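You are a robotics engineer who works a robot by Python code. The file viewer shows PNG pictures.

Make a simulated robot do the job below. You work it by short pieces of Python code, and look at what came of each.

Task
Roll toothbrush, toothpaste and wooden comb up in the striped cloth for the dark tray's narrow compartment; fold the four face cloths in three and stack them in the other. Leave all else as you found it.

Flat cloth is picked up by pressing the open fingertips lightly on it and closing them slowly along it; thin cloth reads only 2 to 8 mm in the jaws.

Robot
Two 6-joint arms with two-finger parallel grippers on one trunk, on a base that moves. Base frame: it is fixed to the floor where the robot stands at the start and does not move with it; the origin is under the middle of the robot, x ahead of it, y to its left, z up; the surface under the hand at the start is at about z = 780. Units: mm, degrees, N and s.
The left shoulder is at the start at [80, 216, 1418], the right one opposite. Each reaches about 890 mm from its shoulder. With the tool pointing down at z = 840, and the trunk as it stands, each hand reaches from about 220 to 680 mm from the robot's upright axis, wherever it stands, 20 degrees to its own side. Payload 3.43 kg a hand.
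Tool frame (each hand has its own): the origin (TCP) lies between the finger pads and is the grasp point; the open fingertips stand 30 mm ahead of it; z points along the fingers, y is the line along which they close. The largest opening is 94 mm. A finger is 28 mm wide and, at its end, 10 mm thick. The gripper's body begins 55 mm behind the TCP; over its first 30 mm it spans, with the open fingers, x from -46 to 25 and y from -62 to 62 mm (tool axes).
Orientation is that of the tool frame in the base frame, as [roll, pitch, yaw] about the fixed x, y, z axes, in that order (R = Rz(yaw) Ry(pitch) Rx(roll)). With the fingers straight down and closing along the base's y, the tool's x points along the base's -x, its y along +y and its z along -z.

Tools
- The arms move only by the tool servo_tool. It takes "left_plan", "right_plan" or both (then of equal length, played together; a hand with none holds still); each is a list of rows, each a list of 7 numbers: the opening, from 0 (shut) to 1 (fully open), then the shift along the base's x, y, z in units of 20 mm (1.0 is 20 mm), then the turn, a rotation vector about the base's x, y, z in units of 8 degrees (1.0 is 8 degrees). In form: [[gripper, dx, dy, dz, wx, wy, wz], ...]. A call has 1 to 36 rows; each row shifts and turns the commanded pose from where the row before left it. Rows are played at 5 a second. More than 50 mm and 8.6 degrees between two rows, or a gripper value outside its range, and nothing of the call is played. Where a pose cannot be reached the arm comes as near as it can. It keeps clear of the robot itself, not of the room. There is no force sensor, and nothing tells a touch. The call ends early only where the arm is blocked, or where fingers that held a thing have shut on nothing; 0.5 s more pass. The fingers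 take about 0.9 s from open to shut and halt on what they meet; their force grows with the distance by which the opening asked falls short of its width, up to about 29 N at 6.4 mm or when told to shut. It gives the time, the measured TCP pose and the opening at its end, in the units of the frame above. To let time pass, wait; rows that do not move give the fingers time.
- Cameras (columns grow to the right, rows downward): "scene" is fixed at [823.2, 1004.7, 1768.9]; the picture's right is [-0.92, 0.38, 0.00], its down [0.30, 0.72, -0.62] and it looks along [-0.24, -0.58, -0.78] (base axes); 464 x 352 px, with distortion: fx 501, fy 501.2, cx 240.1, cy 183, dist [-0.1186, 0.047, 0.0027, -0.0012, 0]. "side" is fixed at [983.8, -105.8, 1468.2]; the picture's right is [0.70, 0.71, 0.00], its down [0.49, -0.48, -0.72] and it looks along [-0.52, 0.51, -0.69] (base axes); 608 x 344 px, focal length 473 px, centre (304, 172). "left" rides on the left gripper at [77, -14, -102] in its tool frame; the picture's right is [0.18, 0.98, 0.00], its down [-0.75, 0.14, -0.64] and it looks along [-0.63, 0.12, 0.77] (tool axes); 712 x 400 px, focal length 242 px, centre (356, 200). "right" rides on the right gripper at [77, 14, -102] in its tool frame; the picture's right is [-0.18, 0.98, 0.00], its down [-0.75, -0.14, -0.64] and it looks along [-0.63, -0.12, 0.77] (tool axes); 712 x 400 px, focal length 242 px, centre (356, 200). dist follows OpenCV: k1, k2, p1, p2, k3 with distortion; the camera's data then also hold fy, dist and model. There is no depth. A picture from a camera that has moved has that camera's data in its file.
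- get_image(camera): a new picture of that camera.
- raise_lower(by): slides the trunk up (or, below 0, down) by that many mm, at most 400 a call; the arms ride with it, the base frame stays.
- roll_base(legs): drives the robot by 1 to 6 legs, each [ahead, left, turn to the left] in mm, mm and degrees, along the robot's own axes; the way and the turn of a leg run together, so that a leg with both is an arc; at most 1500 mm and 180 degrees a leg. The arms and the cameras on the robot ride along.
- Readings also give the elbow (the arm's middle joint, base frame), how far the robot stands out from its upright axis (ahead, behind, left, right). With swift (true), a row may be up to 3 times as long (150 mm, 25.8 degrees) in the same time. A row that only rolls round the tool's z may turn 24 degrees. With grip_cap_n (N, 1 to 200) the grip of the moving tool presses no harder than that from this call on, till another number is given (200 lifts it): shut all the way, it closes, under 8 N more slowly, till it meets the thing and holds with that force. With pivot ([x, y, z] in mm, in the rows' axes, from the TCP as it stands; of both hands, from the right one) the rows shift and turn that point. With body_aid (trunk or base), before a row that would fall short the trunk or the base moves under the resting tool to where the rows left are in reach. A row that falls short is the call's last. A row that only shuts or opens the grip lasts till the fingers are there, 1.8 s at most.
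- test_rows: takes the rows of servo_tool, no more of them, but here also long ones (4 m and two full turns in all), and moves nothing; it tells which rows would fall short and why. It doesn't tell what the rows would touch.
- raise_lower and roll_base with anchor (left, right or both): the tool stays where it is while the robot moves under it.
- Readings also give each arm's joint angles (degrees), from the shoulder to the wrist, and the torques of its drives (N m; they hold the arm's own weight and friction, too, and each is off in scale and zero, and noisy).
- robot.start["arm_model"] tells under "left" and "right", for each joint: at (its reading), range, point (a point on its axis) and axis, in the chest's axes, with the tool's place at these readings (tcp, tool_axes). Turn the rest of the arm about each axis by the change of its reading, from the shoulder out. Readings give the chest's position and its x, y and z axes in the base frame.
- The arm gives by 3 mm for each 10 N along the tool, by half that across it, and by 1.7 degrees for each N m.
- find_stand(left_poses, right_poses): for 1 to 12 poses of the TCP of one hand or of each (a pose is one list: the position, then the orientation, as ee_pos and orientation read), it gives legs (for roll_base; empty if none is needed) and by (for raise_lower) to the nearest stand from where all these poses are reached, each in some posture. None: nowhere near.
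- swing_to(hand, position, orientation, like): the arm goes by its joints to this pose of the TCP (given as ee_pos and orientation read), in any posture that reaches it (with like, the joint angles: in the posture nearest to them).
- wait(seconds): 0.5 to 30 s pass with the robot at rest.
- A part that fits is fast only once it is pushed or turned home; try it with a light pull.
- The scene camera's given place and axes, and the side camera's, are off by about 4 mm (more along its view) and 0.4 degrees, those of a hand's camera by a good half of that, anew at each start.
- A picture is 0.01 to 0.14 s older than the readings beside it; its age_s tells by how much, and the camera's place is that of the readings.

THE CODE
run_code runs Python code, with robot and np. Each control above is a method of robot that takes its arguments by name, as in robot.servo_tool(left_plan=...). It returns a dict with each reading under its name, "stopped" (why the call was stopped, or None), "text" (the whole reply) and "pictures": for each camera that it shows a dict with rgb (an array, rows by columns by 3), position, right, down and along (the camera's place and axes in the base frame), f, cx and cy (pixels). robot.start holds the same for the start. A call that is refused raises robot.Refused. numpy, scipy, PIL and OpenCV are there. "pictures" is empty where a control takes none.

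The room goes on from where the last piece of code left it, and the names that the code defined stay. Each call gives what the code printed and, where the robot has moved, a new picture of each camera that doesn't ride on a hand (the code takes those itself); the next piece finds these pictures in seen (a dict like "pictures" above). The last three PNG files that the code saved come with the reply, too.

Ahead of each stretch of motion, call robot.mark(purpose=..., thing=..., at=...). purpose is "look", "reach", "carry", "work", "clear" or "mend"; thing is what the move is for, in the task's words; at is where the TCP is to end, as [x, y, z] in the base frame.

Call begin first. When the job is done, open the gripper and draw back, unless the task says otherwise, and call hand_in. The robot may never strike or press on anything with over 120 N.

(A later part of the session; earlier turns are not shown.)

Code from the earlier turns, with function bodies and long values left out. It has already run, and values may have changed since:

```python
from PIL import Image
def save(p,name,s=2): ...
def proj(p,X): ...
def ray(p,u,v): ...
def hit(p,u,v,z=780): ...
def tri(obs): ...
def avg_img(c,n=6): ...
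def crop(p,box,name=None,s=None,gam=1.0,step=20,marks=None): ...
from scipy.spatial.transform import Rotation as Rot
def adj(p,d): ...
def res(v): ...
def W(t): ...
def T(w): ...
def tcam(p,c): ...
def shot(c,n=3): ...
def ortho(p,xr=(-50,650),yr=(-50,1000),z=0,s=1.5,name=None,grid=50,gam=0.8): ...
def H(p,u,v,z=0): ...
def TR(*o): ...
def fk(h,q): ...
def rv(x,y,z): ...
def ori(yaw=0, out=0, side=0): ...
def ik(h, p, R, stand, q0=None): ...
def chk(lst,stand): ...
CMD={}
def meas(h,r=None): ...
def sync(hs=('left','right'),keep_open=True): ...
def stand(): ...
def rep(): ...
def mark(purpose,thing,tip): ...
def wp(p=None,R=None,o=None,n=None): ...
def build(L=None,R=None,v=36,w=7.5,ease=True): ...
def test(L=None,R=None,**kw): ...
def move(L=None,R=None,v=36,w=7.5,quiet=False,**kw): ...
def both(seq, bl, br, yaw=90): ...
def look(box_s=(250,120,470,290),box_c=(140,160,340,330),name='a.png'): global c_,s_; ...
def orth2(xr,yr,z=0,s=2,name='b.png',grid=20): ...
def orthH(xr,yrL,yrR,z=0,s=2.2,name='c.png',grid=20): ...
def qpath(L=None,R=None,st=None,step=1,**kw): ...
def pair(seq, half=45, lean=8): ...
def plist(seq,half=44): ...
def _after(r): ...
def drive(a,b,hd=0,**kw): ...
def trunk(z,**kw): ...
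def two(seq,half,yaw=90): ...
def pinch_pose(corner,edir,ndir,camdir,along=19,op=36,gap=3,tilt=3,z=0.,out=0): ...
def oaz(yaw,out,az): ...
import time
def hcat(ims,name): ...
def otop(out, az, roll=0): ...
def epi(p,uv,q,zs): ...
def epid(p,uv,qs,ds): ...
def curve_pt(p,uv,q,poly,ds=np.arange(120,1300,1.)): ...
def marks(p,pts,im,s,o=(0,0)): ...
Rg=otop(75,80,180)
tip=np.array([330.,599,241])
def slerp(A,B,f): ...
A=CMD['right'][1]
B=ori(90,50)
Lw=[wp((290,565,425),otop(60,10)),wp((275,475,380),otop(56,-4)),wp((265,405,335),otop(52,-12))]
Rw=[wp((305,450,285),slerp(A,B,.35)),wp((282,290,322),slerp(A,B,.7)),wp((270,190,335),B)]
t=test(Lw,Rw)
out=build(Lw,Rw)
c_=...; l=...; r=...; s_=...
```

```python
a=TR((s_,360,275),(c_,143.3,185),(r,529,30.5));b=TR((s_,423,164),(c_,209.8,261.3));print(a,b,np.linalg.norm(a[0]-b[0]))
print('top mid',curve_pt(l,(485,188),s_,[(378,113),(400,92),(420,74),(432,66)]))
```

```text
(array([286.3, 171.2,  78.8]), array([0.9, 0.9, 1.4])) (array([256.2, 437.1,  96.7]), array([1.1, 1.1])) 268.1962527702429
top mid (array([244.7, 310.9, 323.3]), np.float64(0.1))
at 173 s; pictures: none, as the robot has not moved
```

```python
Rp=[(335,240,290),(358,240,259),(335,240,236),(270,240,183),(190,240,113),(130,240,68),(108,240,50)]
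Lp=[(338,457,273),(364,457,242),(339,457,219),(276,457,168),(200,457,101),(145,457,62),(125,457,46)]
outs=[50,47,46,46,46,46,46]; ns=[4,3,2,3,4,3,2]
Lw=[wp(p,otop(o,-14),n=n) for p,o,n in zip(Lp,outs,ns)]
Rw=[wp(p,ori(90,o),n=n) for p,o,n in zip(Rp,outs,ns)]
qpath(Lw,Rw);t=test(Lw,Rw)
if 'every row' in t:
    mark('work','blue face cloth',(116,348,48))
    move(Lw,Rw)
    s_=shot('side',3);c_=shot('scene',3);l=shot('left',1);r=shot('right',1)
    hcat([crop(s_,(260,110,500,330),s=4,gam=.7),crop(c_,(100,130,320,350),s=4,gam=.6)],'a.png')
    Image.fromarray((255*(np.vstack([l['rgb'],r['rgb']])/255.)**.7).astype(np.uint8)).resize((1068,1200)).save('b.png')
```

```text
left maxerr 0.0 at 0 qmin [ -62  -17  107  -38  -89 -164] qmax [ -32   15  123  -13  -61 -122]
right maxerr 0.0 at 13 qmin [   8  -39  120    6  -94 -132] qmax [ 27   6 140  29 -42 -96]
rows 21
right hand would fall short: row 17, 18, 19, 20, 21 (row 17: the arm would meet the robot's body; short by 8.0 mm and 0.0 degrees; no clear posture reaches the last pose from here; it does with the base 100.0 mm ahead and 0.0 to the left; it does with the tool turned by [-6.0, -12.0, -8.0] degrees about the base axes; with body_aid the robot looks for a place from which the rows are in reach)
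at 173 s; pictures: scene, side
```

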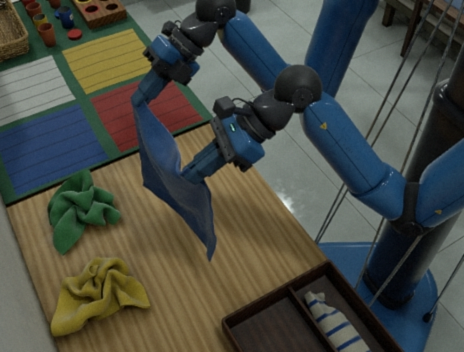

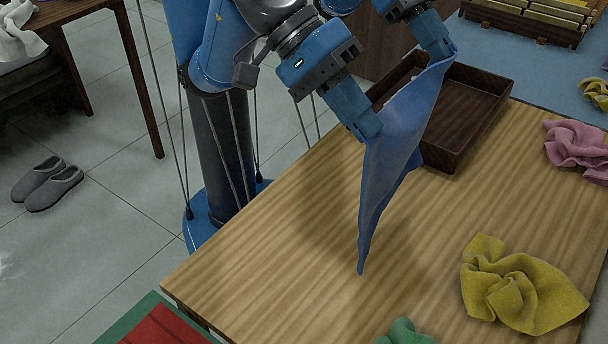

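```python
Rw=[wp(p,ori(90,o),n=n) for p,o,n in zip(Rp,[50,47,44,40,33,29,27],ns)]
qpath(Lw,Rw);t=test(Lw,Rw)
if 'every row' in t:
    mark('work','blue face cloth',(116,348,48))
    move(Lw,Rw)
    s_=shot('side',3);c_=shot('scene',3);l=shot('left',1);r=shot('right',1)
    hcat([crop(s_,(260,110,500,330),s=4,gam=.7),crop(c_,(100,130,320,350),s=4,gam=.6)],'a.png')
    Image.fromarray((255*(np.vstack([l['rgb'],r['rgb']])/255.)**.7).astype(np.uint8)).resize((1068,1200)).save('b.png')
```

```text
left maxerr 0.0 at 0 qmin [ -62  -17  107  -38  -89 -164] qmax [ -32   15  123  -13  -61 -122]
right maxerr 0.0 at 9 qmin [   8  -31  123    6  -94 -108] qmax [ 17   6 140  13 -68 -96]
rows 21
right hand would fall short: row 21 (row 21: the arm would meet the robot's body; short by 10.0 mm and 1.0 degrees; the last pose is in reach with the trunk moved by -100.0 mm; with body_aid the robot looks for a place from which the rows are in reach)
at 173 s; pictures: scene, side
```

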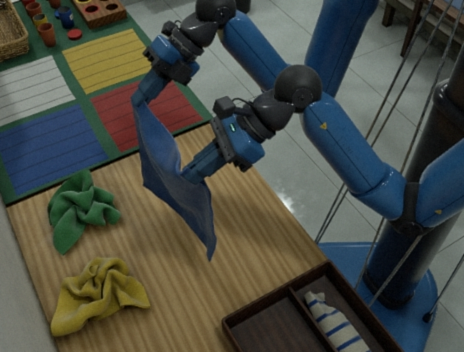

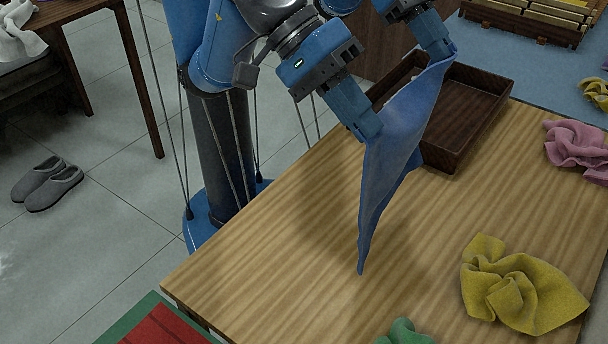

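```python
Rp[-2]=(130,240,62);Rp[-1]=(108,240,38);Lp[-1]=(125,457,40)
Rw=[wp(p,ori(90,o),n=n) for p,o,n in zip(Rp,[50,47,44,40,31,25,21],ns)]
Lw=[wp(p,otop(o,-14),n=n) for p,o,n in zip(Lp,outs,ns)]
t=test(Lw,Rw)
if 'every row' in t:
    mark('work','blue face cloth',(116,348,40))
    move(Lw,Rw)
    s_=shot('side',3);c_=shot('scene',3);l=shot('left',1);r=shot('right',1)
    hcat([crop(s_,(260,110,500,330),s=4,gam=.7),crop(c_,(100,130,320,350),s=4,gam=.6)],'a.png')
    Image.fromarray((255*(np.vstack([l['rgb'],r['rgb']])/255.)**.7).astype(np.uint8)).resize((1068,1200)).save('b.png')
```

```text
rows 21
every row is in reach
left tip [126.  457.9  39.8] d [ 1.   0.9 -0.2] drot [-0.   0.1 -0.1] open 4.7 q [ -62  -16  105  -38  -60 -122]
right tip [107.4 239.9  37. ] d [-0.6 -0.1 -1. ] drot [-0.1  0.2  0.1] open 2.7 q [  15  -28  122    6  -75 -106]
t 177.2 stopped None stand [-2.3510e+02  5.0370e+02 -1.0000e-01  1.3851e+03]
at 177 s; pictures: scene, side, a.png, b.png
```

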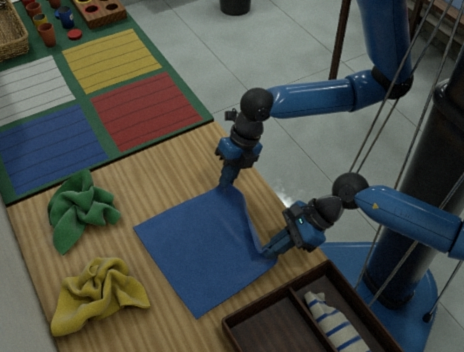

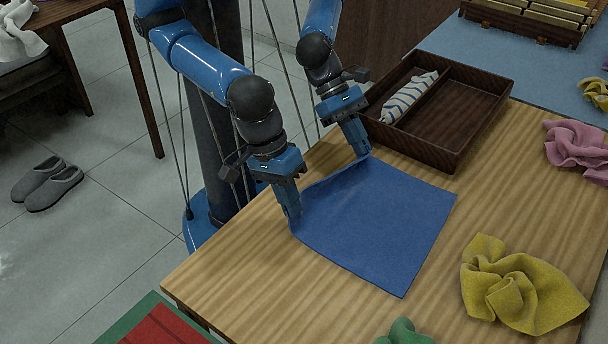

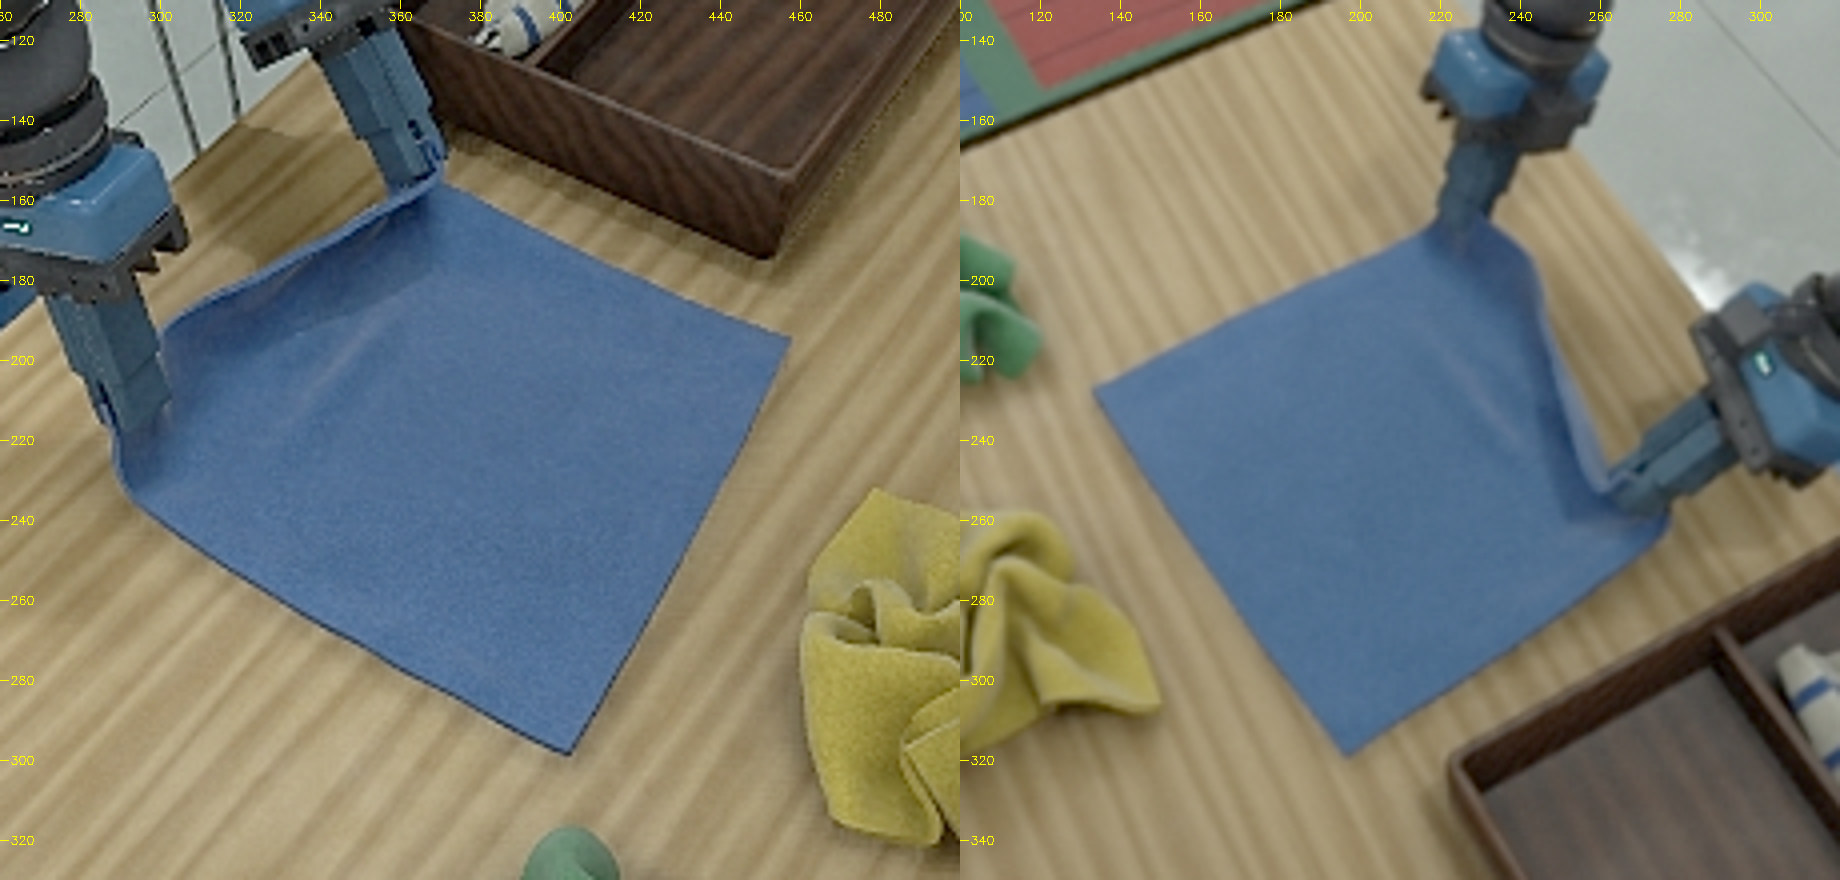

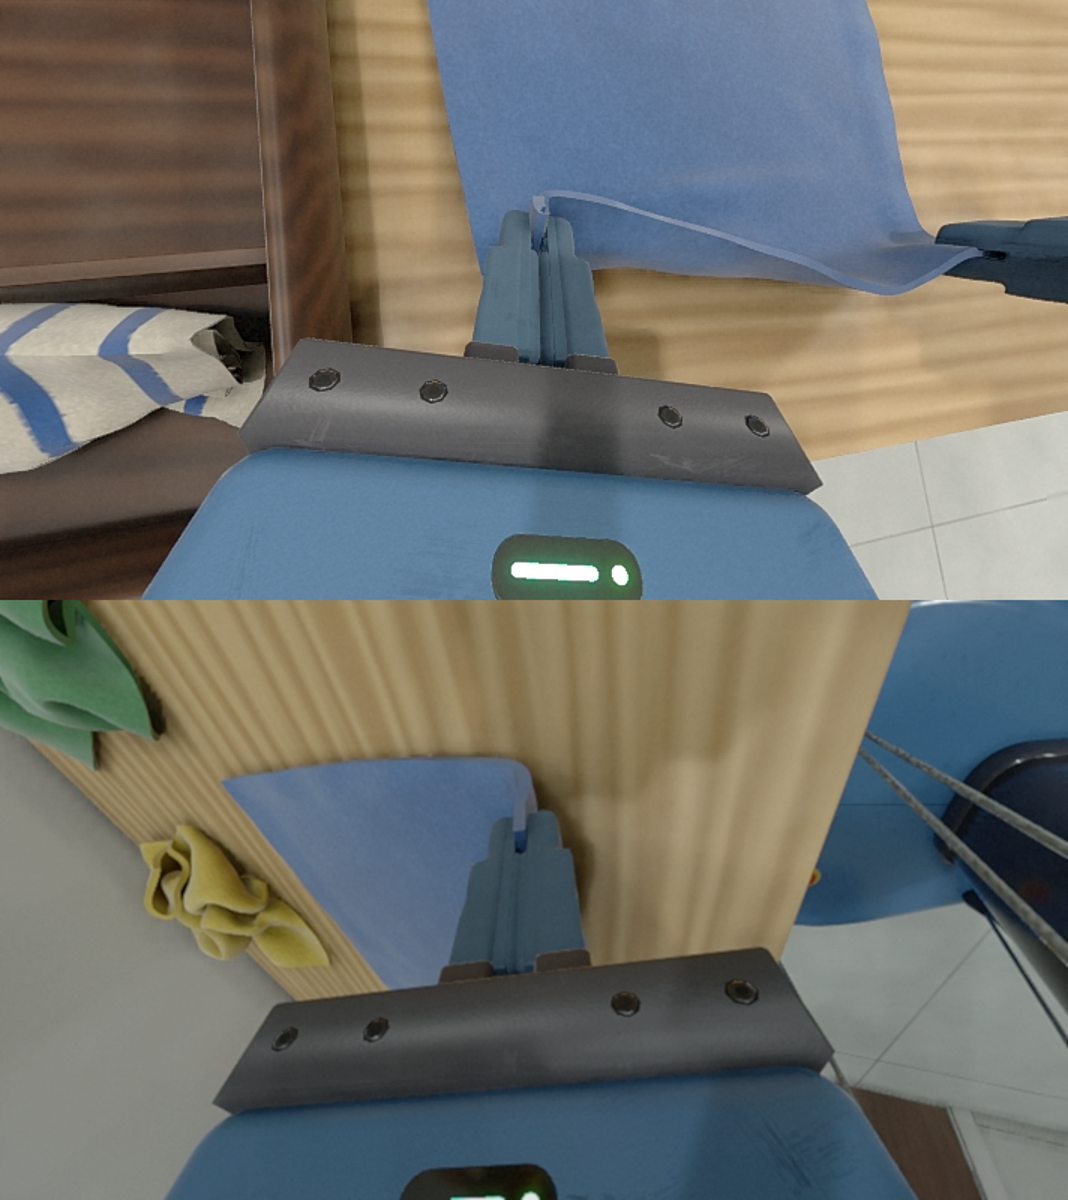

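```python
mark('clear','blue face cloth',(110,350,70))
Lw=[wp((116,458,34),o=0,n=1),wp((113,460,32),o=20,n=2),wp((96,466,36),otop(40,-14),24,2),wp((110,470,75),oaz(-90,15,-30),36,3)]
Rw=[wp((100,240,28),o=0,n=1),wp((97,240,28),o=16,n=2),wp((86,240,44),ori(90,17),20,2),wp((110,236,75),ori(90,8),36,3)]
qpath(Lw,Rw);t=test(Lw,Rw)
if 'every row' in t:
    move(Lw,Rw)
    s_=shot('side',3);c_=shot('scene',3);l=shot('left',1);r=shot('right',1)
    orth2((20,380),(180,540),4,2.5,'a.png')
    orthH((20,380),(330,560),(160,390),4,3,'b.png')
```

```text
left maxerr 0.0 at 4 qmin [ -64  -18  105  -40  -93 -123] qmax [-46  -7 115  -4 -61 -75]
right maxerr 0.0 at 5 qmin [  12  -29  121    2 -100 -107] qmax [  16  -18  128    6  -72 -102]
rows 16
left hand would fall short: row 1, 4 (row 1: the arm would meet the robot's body; short by 9.0 mm and 0.0 degrees; another posture of the arm reaches the last pose; with body_aid the robot looks for a place from which the rows are in reach)
at 177 s; pictures: scene, side
```

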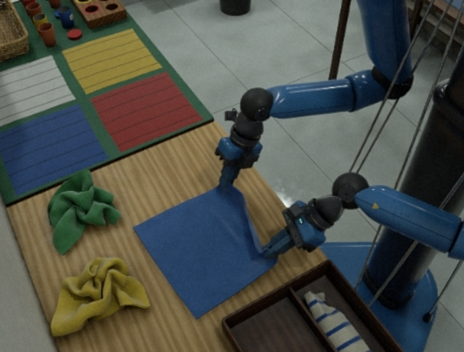

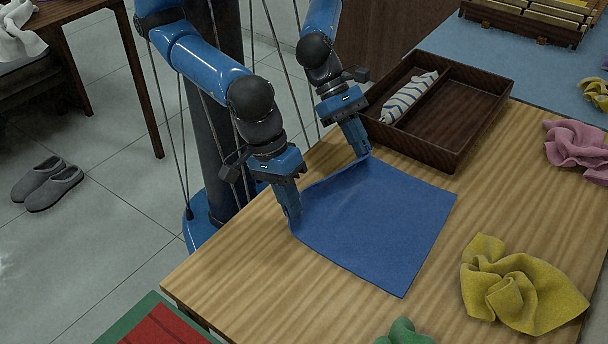

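```python
Lw=[wp((116,458,34),otop(40,-14),o=0,n=1),wp((113,460,32),otop(38,-14),o=20,n=2),wp((94,466,40),otop(28,-14),24,2),wp((110,470,75),ori(-105,8),36,3)]
t=test(Lw,Rw)
if 'every row' in t:
    move(Lw,Rw)
    s_=shot('side',3);c_=shot('scene',3);l=shot('left',1);r=shot('right',1)
    orth2((20,380),(180,540),4,2.5,'a.png')
    orthH((20,380),(330,560),(160,390),4,3,'b.png')
```

```text
rows 18
every row is in reach
left tip [110.8 471.1  74.3] d [ 0.8  1.1 -0.7] drot [ 0.1  0.1 -0.1] open 35.5 q [ -47   -1  110   -6 -103  -60]
right tip [110.3 236.1  74.2] d [ 0.3  0.1 -0.8] drot [0.3 0.1 0.1] open 37.1 q [  13  -18  125    2 -100 -103]
t 181.7 stopped None stand [-2.347e+02  5.036e+02 -1.000e-01  1.385e+03]
at 182 s; pictures: scene, side, a.png, b.png
```

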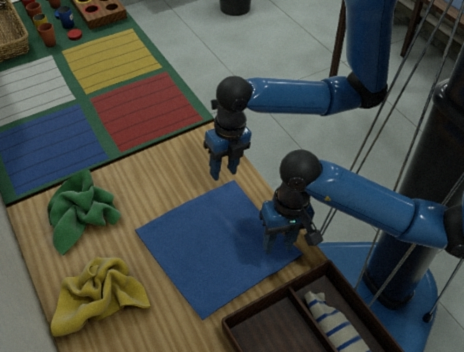

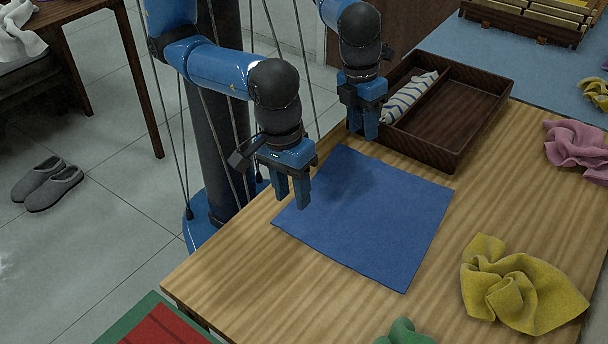

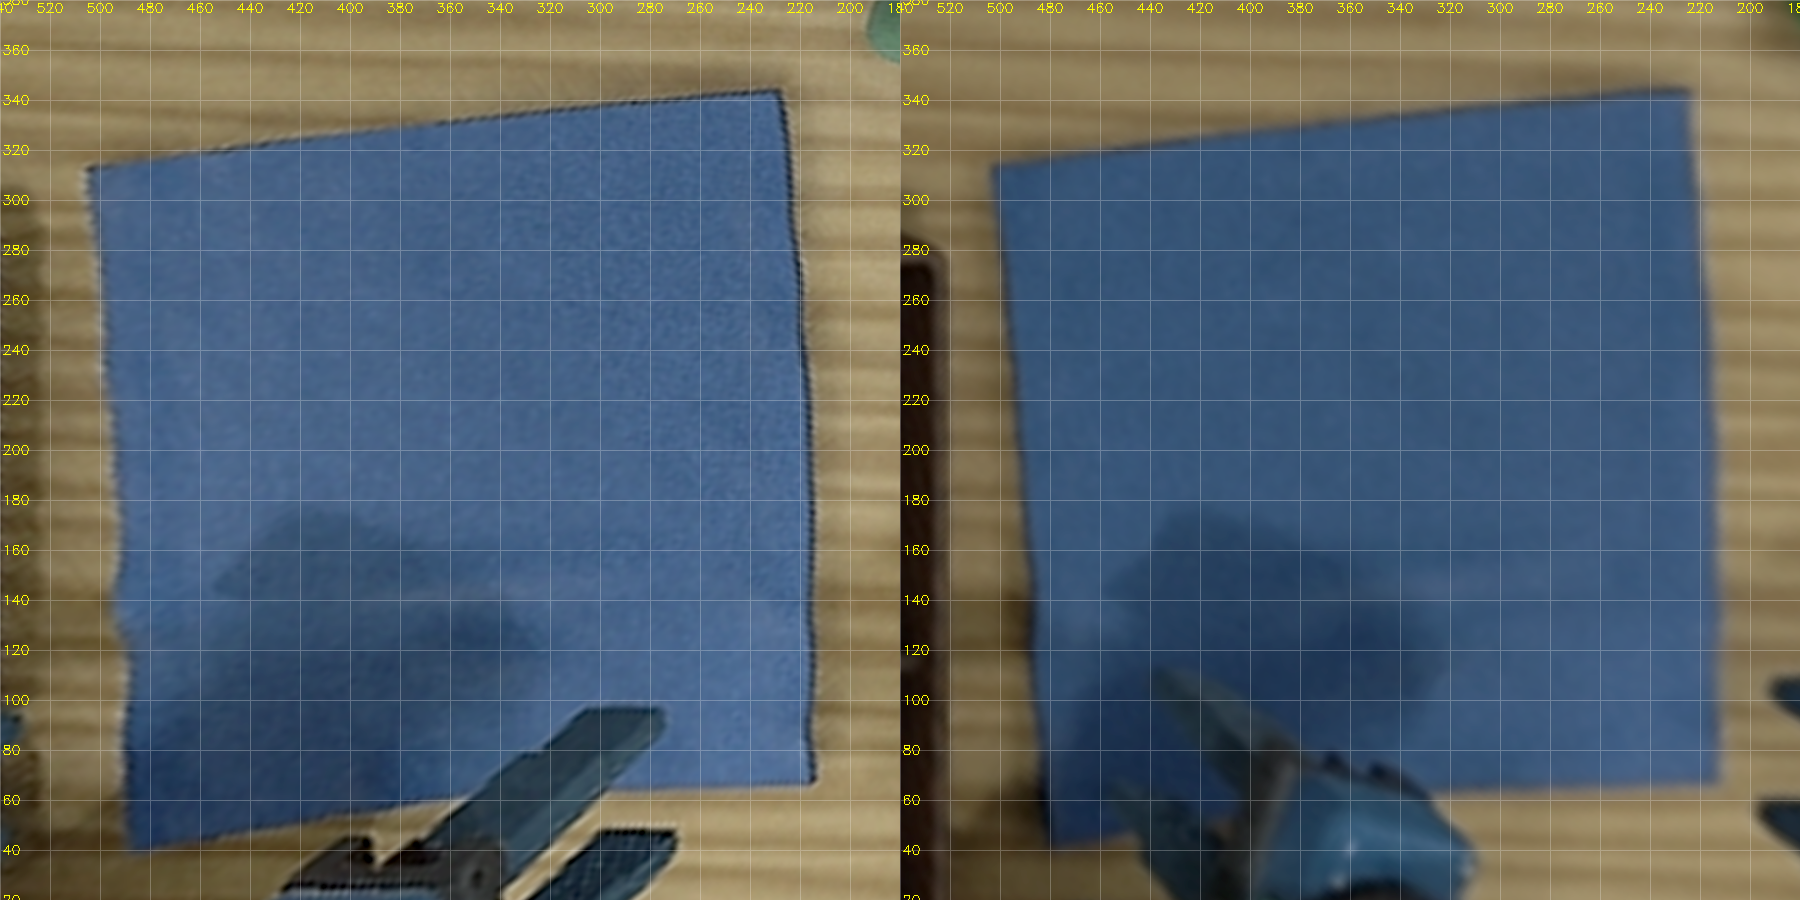

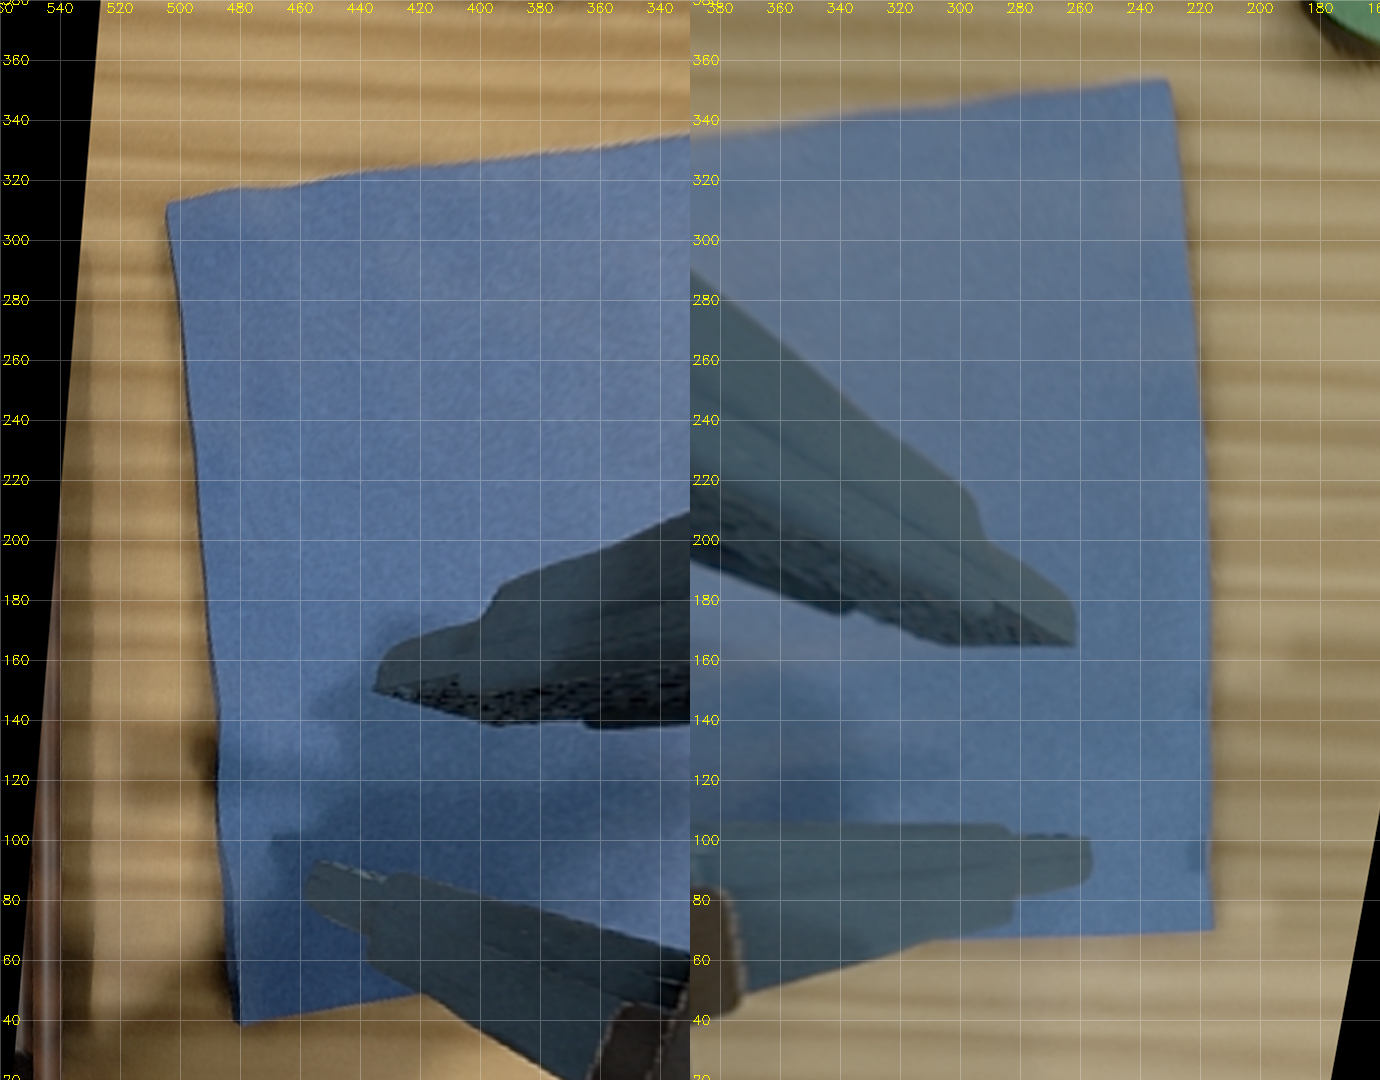

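```python
def third_line(NL,NR,FR,FL,A=85,inset=19):
    NL,NR,FR,FL=[np.array(x,float) for x in (NL,NR,FR,FL)]
    pl=NL+(FL-NL)*A/275; pr=NR+(FR-NR)*A/275; u=(pl-pr)/np.linalg.norm(pl-pr)
    return pl-inset*u,pr+inset*u,np.degrees(np.arctan2(-u[0],u[1]))
pl,pr,ang=third_line((41,483),(68,214),(345,222),(313,502))
print(pl,pr,ang,np.linalg.norm(pl-pr))
def pinch_line(pl,pr,ang,name,op=38,z=1.0):
    Lw=[wp((*pl,22),ori(-90+ang),op,3),wp((*pl,z),n=3)]; Rw=[wp((*pr,22),ori(90+ang),op,3),wp((*pr,z),n=3)]
    t=test(Lw,Rw); assert 'every row' in t
    mark('reach',name,(*(pl+pr)/2,z))
    move(Lw,Rw)
    move([wp((*pl,z+.4),o=0,n=7),wp(n=1)],[wp((*pr,z+.4),o=0,n=7),wp(n=1)])
def hands(name='b.png',gam=.7):
    global l,r
    l=shot('left',1);r=shot('right',1)
    Image.fromarray((255*(np.vstack([l['rgb'][:300],r['rgb'][:300]])/255.)**gam).astype(np.uint8)).resize((1282,1080),Image.LANCZOS).save(name)
pinch_line(pl,pr,ang,'blue face cloth'); hands()
```

```text
[127.05294009 469.97619962] [151.637969   235.36925492] 5.98232879538795 235.89158982197065
rows 6
every row is in reach
left tip [128.2 470.8   2.8] d [1.2 0.8 1.8] drot [-0.2  0.1 -0.1] open 37.1 q [-41   3  92   0 -95 -43]
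right tip [151.7 235.3   3.1] d [ 0.1 -0.1  2.1] drot [-0.1  0.1 -0.1] open 37.1 q [  10   -7  103    0  -96 -106]
t 183.9 stopped None stand [-2.3620e+02  5.0420e+02 -1.0000e-01  1.3851e+03]
STOPPED stopped in row 5 (left hand): the held thing left the tool; the commanded pose is now the measured one
t: 188.2
left_ee_pos: [552.3, 517.5, 814.0]
left_orientation: [-179.7, 0.1, 104.6]
left_opening: 9.0
left_joint angles: [-41.2, 3.4, 0.0, 92.1, 0.3, -95.6, -43.1]
left_joint torques: [-0.81, 8.64, -0.25, 6.69, -0.1, -0.16, 0.1]
left_elbow: [283.0, 689.0, 1026.1]
right_ee_pos: [611.4, 288.8, 814.4]
right_orientation: [180.0, -0.2, -75.2]
right_opening: 11.7
right_joint angles: [9.8, -7.2, 0.0, 103.6, -0.2, -96.4, -105.6]
right_joint torques: [0.3, 5.17, 0.85, 7.5, -0.04, 0.12, -0.01]
right_elbow: [292.0, 294.0, 1021.0]
left joints allow a turn about the tool's z of: [130.0, -210.0]
right joints
left tip [128.4 470.5   3.5] d [0. 0. 0.] drot [0. 0. 0.] open 9.0 q [-41   3  92   0 -96 -43]
right tip [151.9 235.4   3.9] d [0. 0. 0.] drot [0. 0. 0.] open 11.7 q [  10   -7  104    0  -96 -106]
t 188.2 stopped stopped in row 5 (left hand): the held thing left the tool; the commanded pose is now the measured one stand [-2.3520e+02  5.0370e+02 -1.0000e-01  1.3849e+03]
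Traceback (most recent call last):
  File "code70", line 18, in <module>
    pinch_line(pl,pr,ang,'blue face cloth'); hands()
    ~~~~~~~~~~^^^^^^^^^^^^^^^^^^^^^^^^^^^^^
  File "code70", line 13, in pinch_line
    move([wp((*pl,z+.4),o=0,n=7),wp(n=1)],[wp((*pr,z+.4),o=0,n=7),wp(n=1)])
    ~~~~^^^^^^^^^^^^^^^^^^^^^^^^^^^^^^^^^^^^^^^^^^^^^^^^^^^^^^^^^^^^^^^^^^^
  File "code10", line 54, in move
    print('STOPPED',r['stopped']); print(r['text'][:600]); sync(list(out)); rep(); raise RuntimeError('stopped')
                                                                                   ^^^^^^^^^^^^^^^^^^^^^^^^^^^^^
RuntimeError: stopped
at 188 s; pictures: scene, side
```

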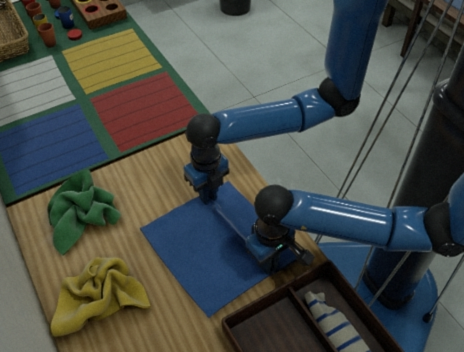

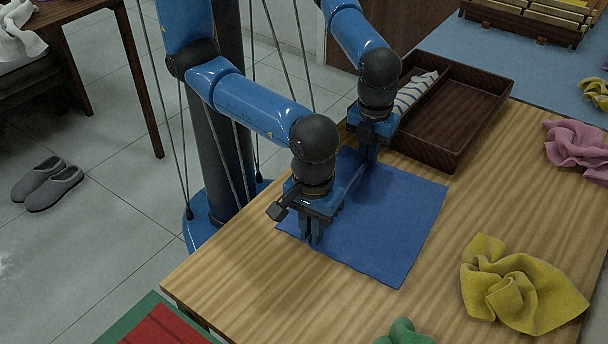

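```python
for h in CMD: CMD[h][2]=0
move([wp((*pl,2.5),o=0,n=1),wp(n=2)],[wp((*pr,2.5),o=0,n=1),wp(n=2)])
hands()
```

```text
left tip [127.9 469.9   3.3] d [ 0.9 -0.1  0.8] drot [ 0.  -0.1  0. ] open 9.0 q [-41   4  92   0 -96 -43]
right tip [152.2 235.6   3.3] d [0.6 0.3 0.8] drot [-0.1 -0.1  0. ] open 3.9 q [  10   -7  104    0  -96 -106]
t 189.3 stopped None stand [-2.3560e+02  5.0410e+02 -1.0000e-01  1.3851e+03]
at 189 s; pictures: scene, side, b.png
```

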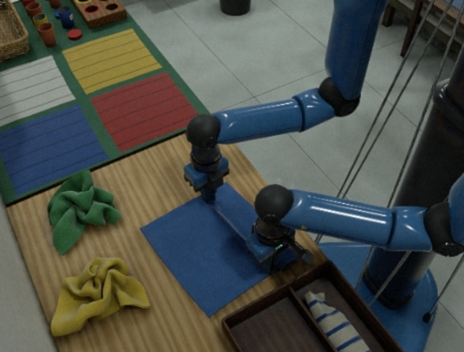

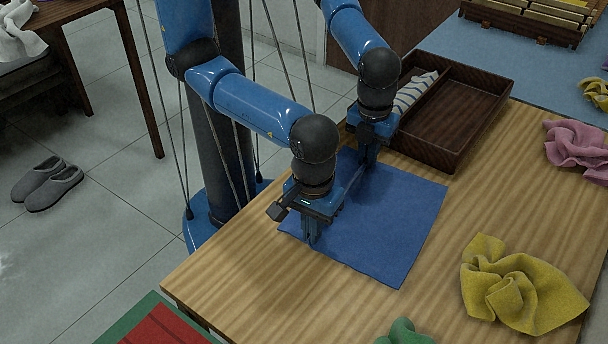

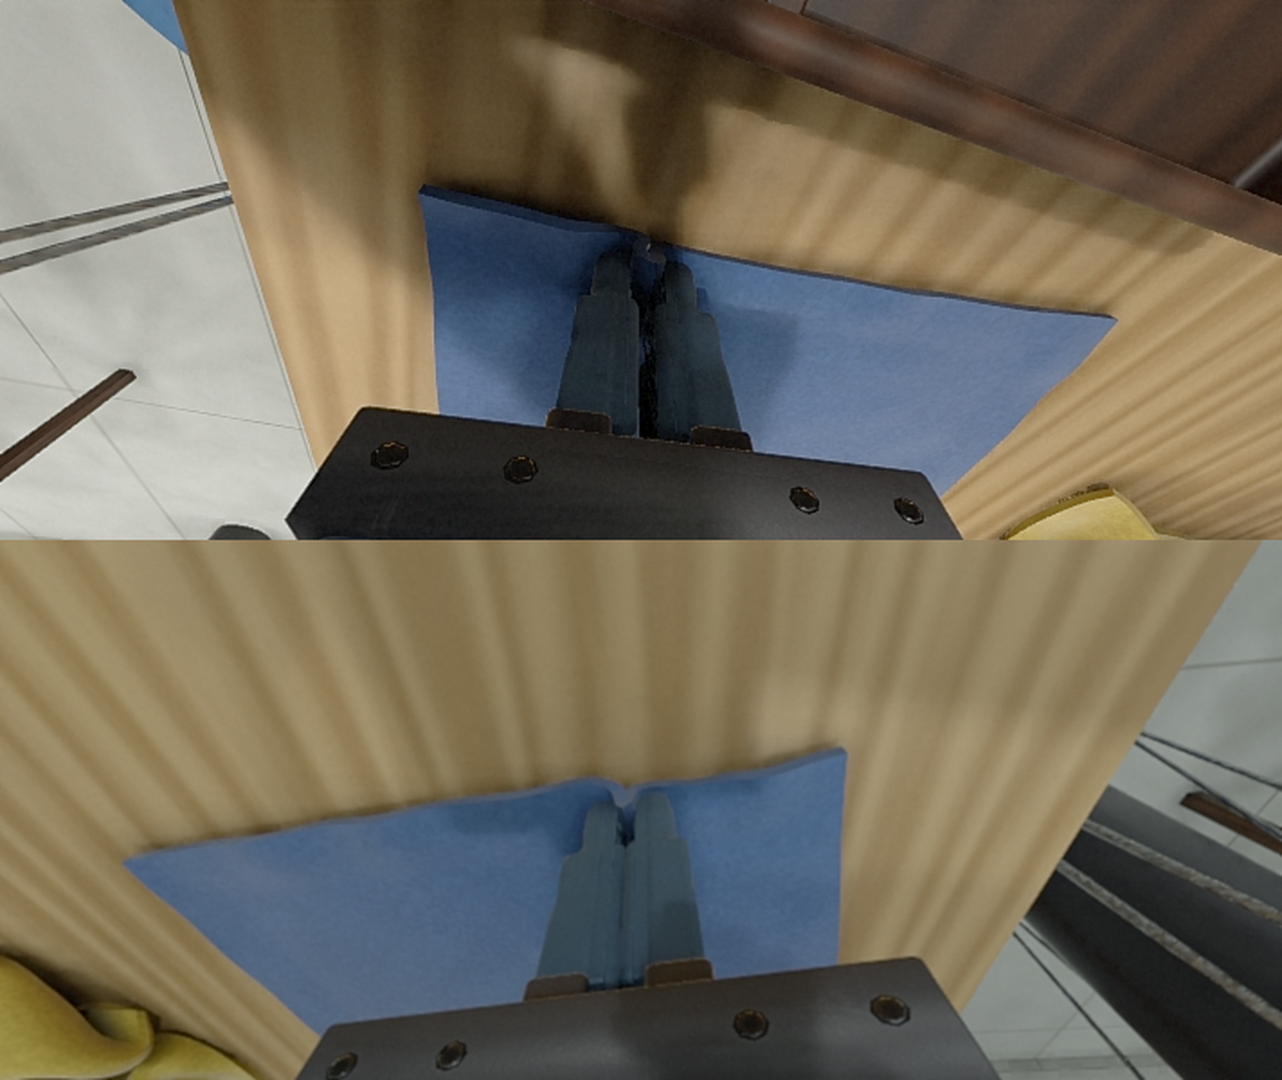

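```python
def line2(seq,half,ang0=0):
    # seq: (a,b,z,out,open,n,ang)
    L=[];R=[]
    for s in seq:
        a,b,z,out,o,n=s[:6]; an=s[6] if len(s)>6 else 0; u=rv(0,0,an)@np.array([0,1.,0]); c=np.array([a,b,z])
        L.append(wp(c+half*u,oaz(-90,out,an),o,n));R.append(wp(c-half*u,oaz(90,out,an),o,n))
    return L,R
half=np.linalg.norm(pl-pr)/2
seq=[(144,353,35,3,0,2,5.5),(175,355,140,18,0,3,3),(190,385,238,33,0,3,1),(182,540,256,35,0,4),(166,716,245,35,0,5)]
qpath(*line2(seq,half));t=test(*line2(seq,half))
if 'every row' in t:
    mark('carry','blue face cloth',(166,716,245))
    move(*line2(seq,half))
    time.sleep(2)
    s_=shot('side',2);c_=shot('scene',2)
    hcat([crop(s_,(340,0,540,190),s=5,gam=.7),crop(c_,(240,200,400,352),s=5,gam=.6)],'a.png'); hands()
```

```text
left maxerr 13.9 at 14 qmin [ -45  -12   95  -24 -109 -113] qmax [ 32   4 147  18 -97 -43]
right maxerr 0.0 at 5 qmin [ -59  -11  106  -31 -109 -106] qmax [ 12  10 147   5 -97 -47]
rows 18
left hand would fall short: row 13, 14, 15, 16, 17, 18 (row 13: joint 3 at its end (1 is at the shoulder); short by 12.0 mm and 0.0 degrees; another posture of the arm reaches the last pose; with body_aid the robot looks for a place from which the rows are in reach)
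right hand would fall short: row 18 (row 18: the arm would meet the robot's body; short by 19.0 mm and 0.0 degrees; no clear posture reaches the last pose from here; it does with the base -71.0 mm ahead and 71.0 to the left; it does with the tool turned by [7.0, 12.0, 6.0] degrees about the base axes; with body_aid the robot looks for a place from which the rows are in reach)
at 189 s; pictures: scene, side
```

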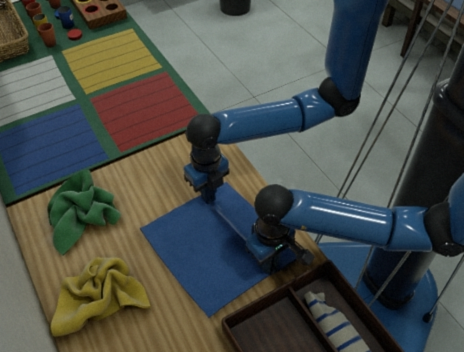

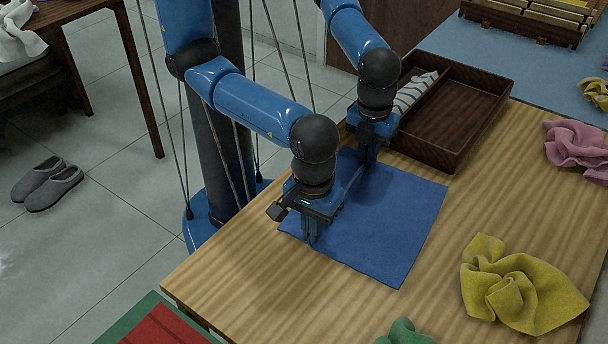

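```python
import inspect
rep(); print(stand()); print(CMD, half)
```

```text
left tip [127.9 469.9   3.3] d [ 0.9 -0.1  0.8] drot [ 0.  -0.1  0. ] open 9.0 q [-41   4  92   0 -96 -43]
right tip [152.2 235.6   3.3] d [0.6 0.3 0.8] drot [-0.1 -0.1  0. ] open 3.9 q [  10   -7  104    0  -96 -106]
t 189.3 stopped None stand [-2.3560e+02  5.0410e+02 -1.0000e-01  1.3851e+03]
(np.float64(-235.55722046343266), np.float64(504.0706457308754), -0.10000000000000142, 1385.1)
{'left': [array([127.05294009, 469.97619962,   2.5       ]), array([[-0.10105614,  0.99486799, -0.00503279],
       [ 0.99487919,  0.10104582, -0.0022655 ],
       [-0.00174533, -0.00523596, -0.99998477]]), np.float64(0.0)], 'right': [array([151.637969  , 235.36925492,   2.5       ]), array([[ 1.04527826e-01, -9.94521895e-01,  3.64872428e-04],
       [-9.94515836e-01, -1.04528463e-01, -3.47152926e-03],
       [ 3.49065142e-03,  1.22298005e-16, -9.99993908e-01]]), np.float64(0.0)]} 117.94579491098533
at 189 s; pictures: none, as the robot has not moved
```

```python
s_=shot('side',5);c_=shot('scene',5)
Image.fromarray(np.array(Image.fromarray(s_['rgb'].astype(np.uint8)).resize((1520,860),Image.BICUBIC))).save('a.png')
Image.fromarray(np.array(Image.fromarray(c_['rgb'].astype(np.uint8)).resize((1392,1056),Image.BICUBIC))).save('b.png')
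hands('c.png')
```

```text
at 189 s; pictures: a.png, b.png, c.png
```

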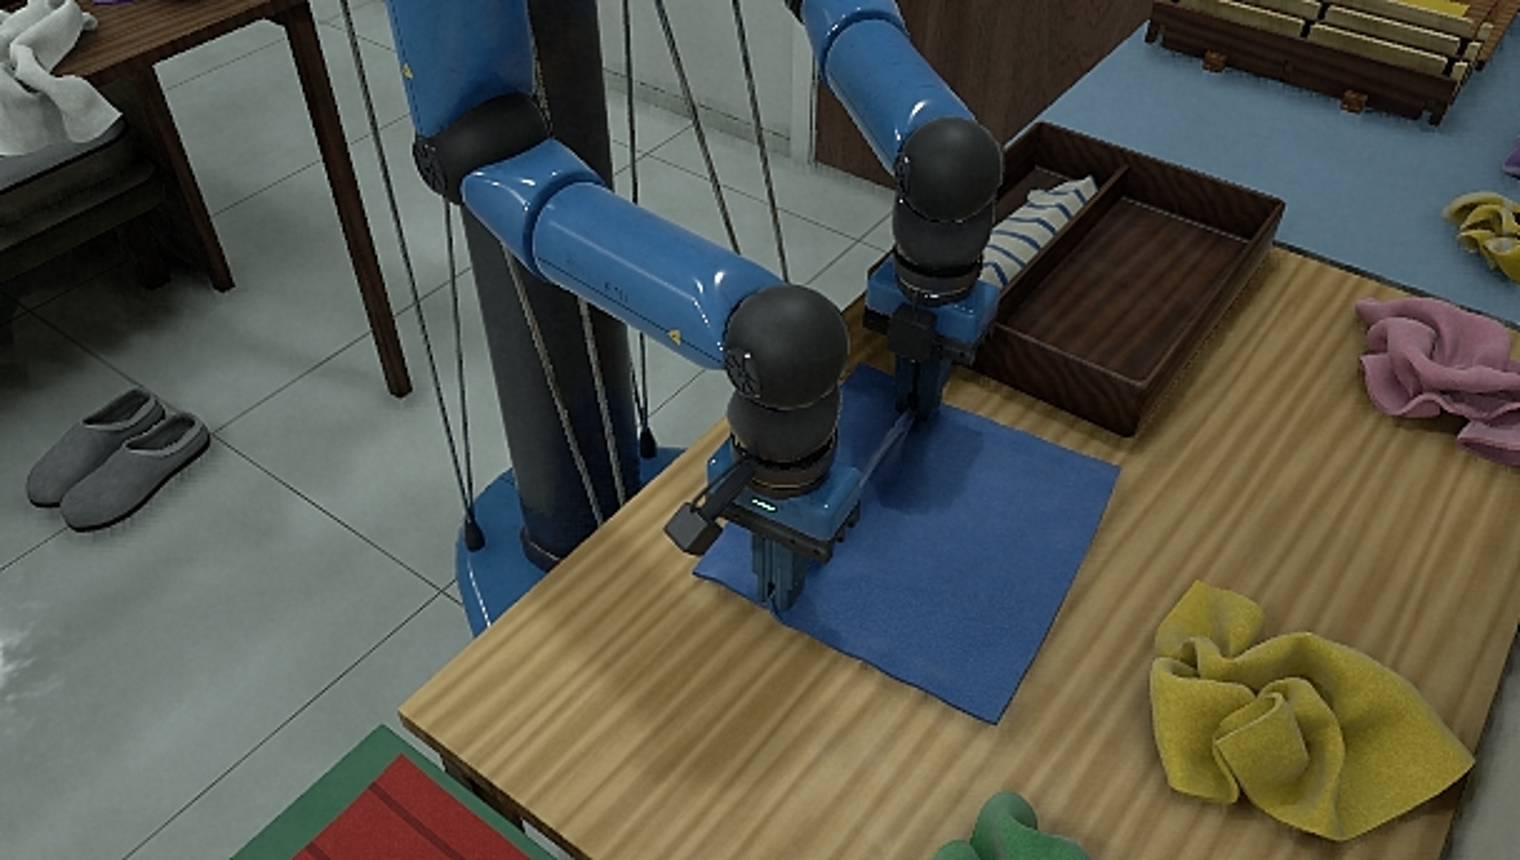

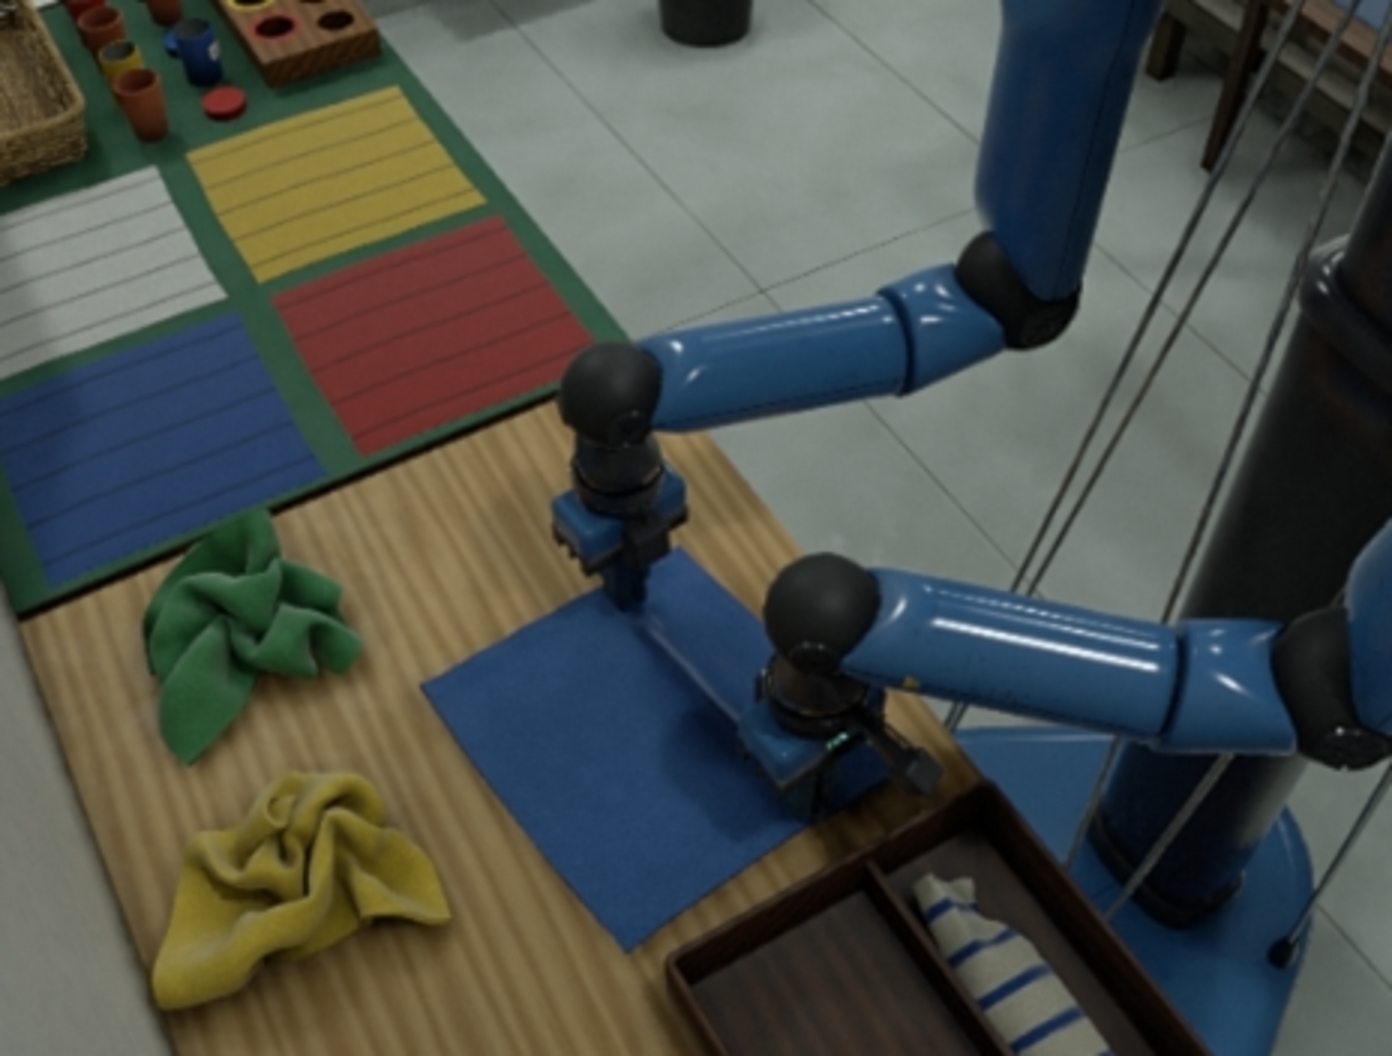

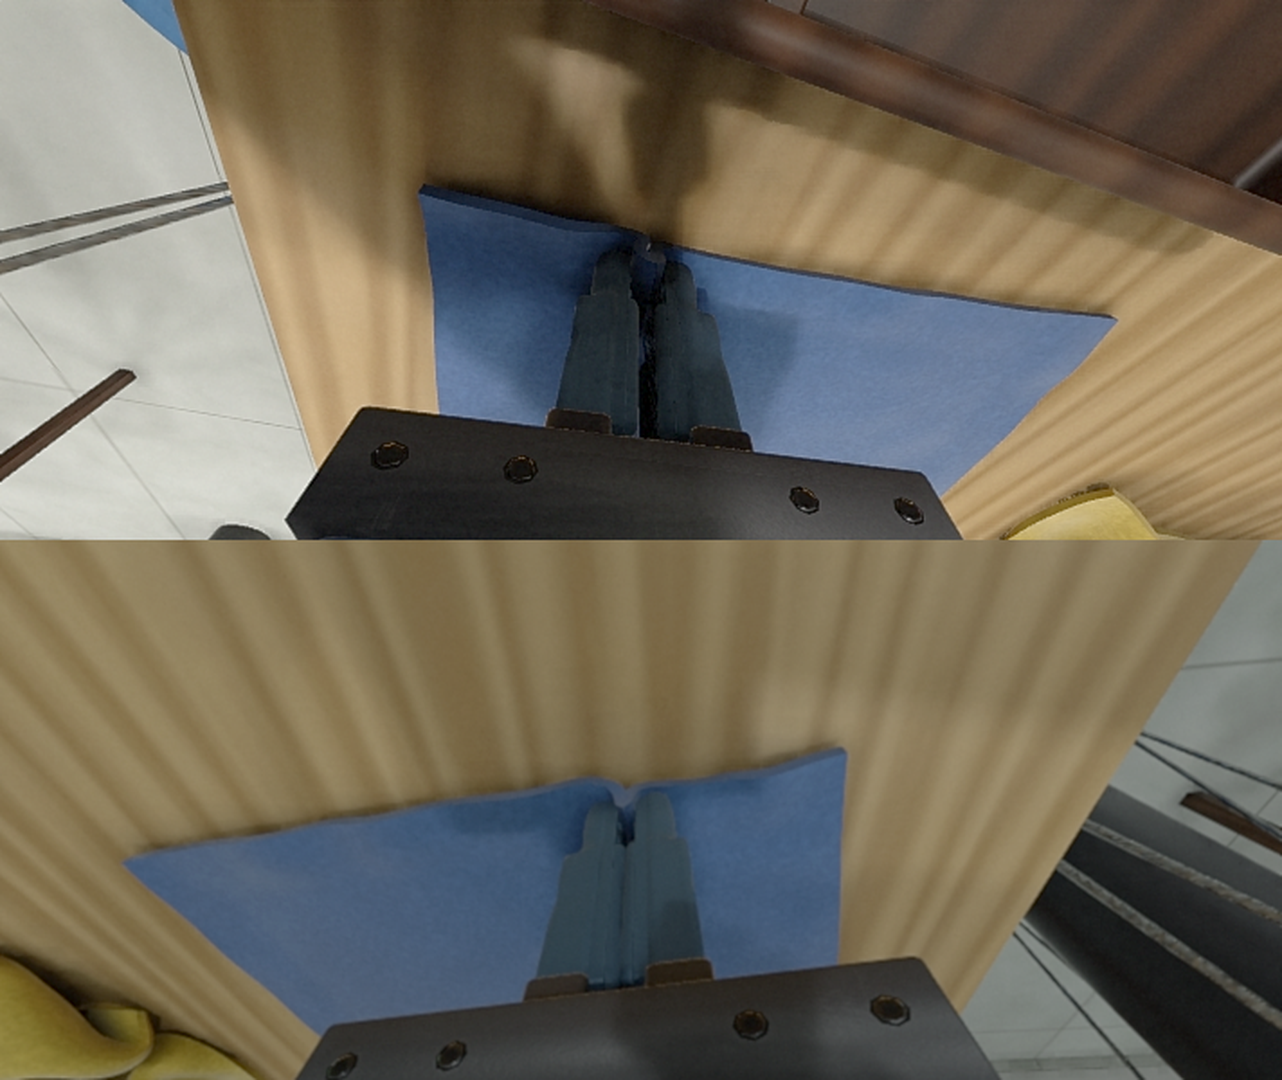

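```python
seq=[(144,353,35,3,0,2,5.5),(180,355,140,15,0,3,3),(215,385,240,27,0,3,1),(226,500,252,30,0,3),(226,606,250,30,0,4)]
L,R=line2(seq,half); t=test(L,R); qpath(L,R)
for st in [(-295,614,0,1385)]:
    lst=[]
    for a,z,out in [(166,250,30),(158,179,30),(242,101,30),(243,78,30),(212,48,33),(184,22,35)]:
        for h,sg in (('left',1),('right',-1)):
            Rr=ori(-90*sg,out); lst.append((f'{a},{z}',h,np.array([a,716+sg*half,z])-30*Rr[:,2],Rr))
    chk(lst,st)
```

```text
rows 17
every row is in reach
left maxerr 0.0 at 12 qmin [ -43   -2   95  -19 -113  -91] qmax [  1   9 140   1 -97 -43]
right maxerr 0.0 at 13 qmin [ -37   -9  106  -19 -111 -106] qmax [ 11   8 140   4 -97 -64]
stand (-295, 614, 0, 1385)
  166,250        left  err   0.0 [   1   -2  140    1 -108  -91] elbow [-191  830  241]
  166,250        right err   0.0 [ -37    8  129  -19 -110  -63] elbow [-148  449  250]
  158,179        left  err   0.0 [  1 -11 134   1 -93 -91] elbow [-247  829  242]
  158,179        right err   0.0 [-38   0 123 -18 -98 -58] elbow [-186  421  242]
  242,101        left  err   0.0 [  1  -2 110   0 -78 -91] elbow [-189  830  241]
  242,101        right err   0.0 [-30   7 100 -15 -81 -61] elbow [-147  438  249]
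  243,78         left  err   0.0 [  1  -2 106   0 -74 -91] elbow [-192  830  241]
  243,78         right err   0.0 [-30   6  96 -15 -77 -60] elbow [-149  437  249]
  212,48         left  err   0.0 [  1  -9 106   1 -64 -91] elbow [-236  829  241]
  212,48         right err   0.0 [-34   0  97 -19 -70 -54] elbow [-182  421  243]
  184,22         left  err   0.0 [  1 -14 106   1 -56 -91] elbow [-269  829  244]
  184,22         right err   0.0 [-37  -4  96 -23 -65 -48] elbow [-205  406  241]
at 189 s; pictures: scene, side
```

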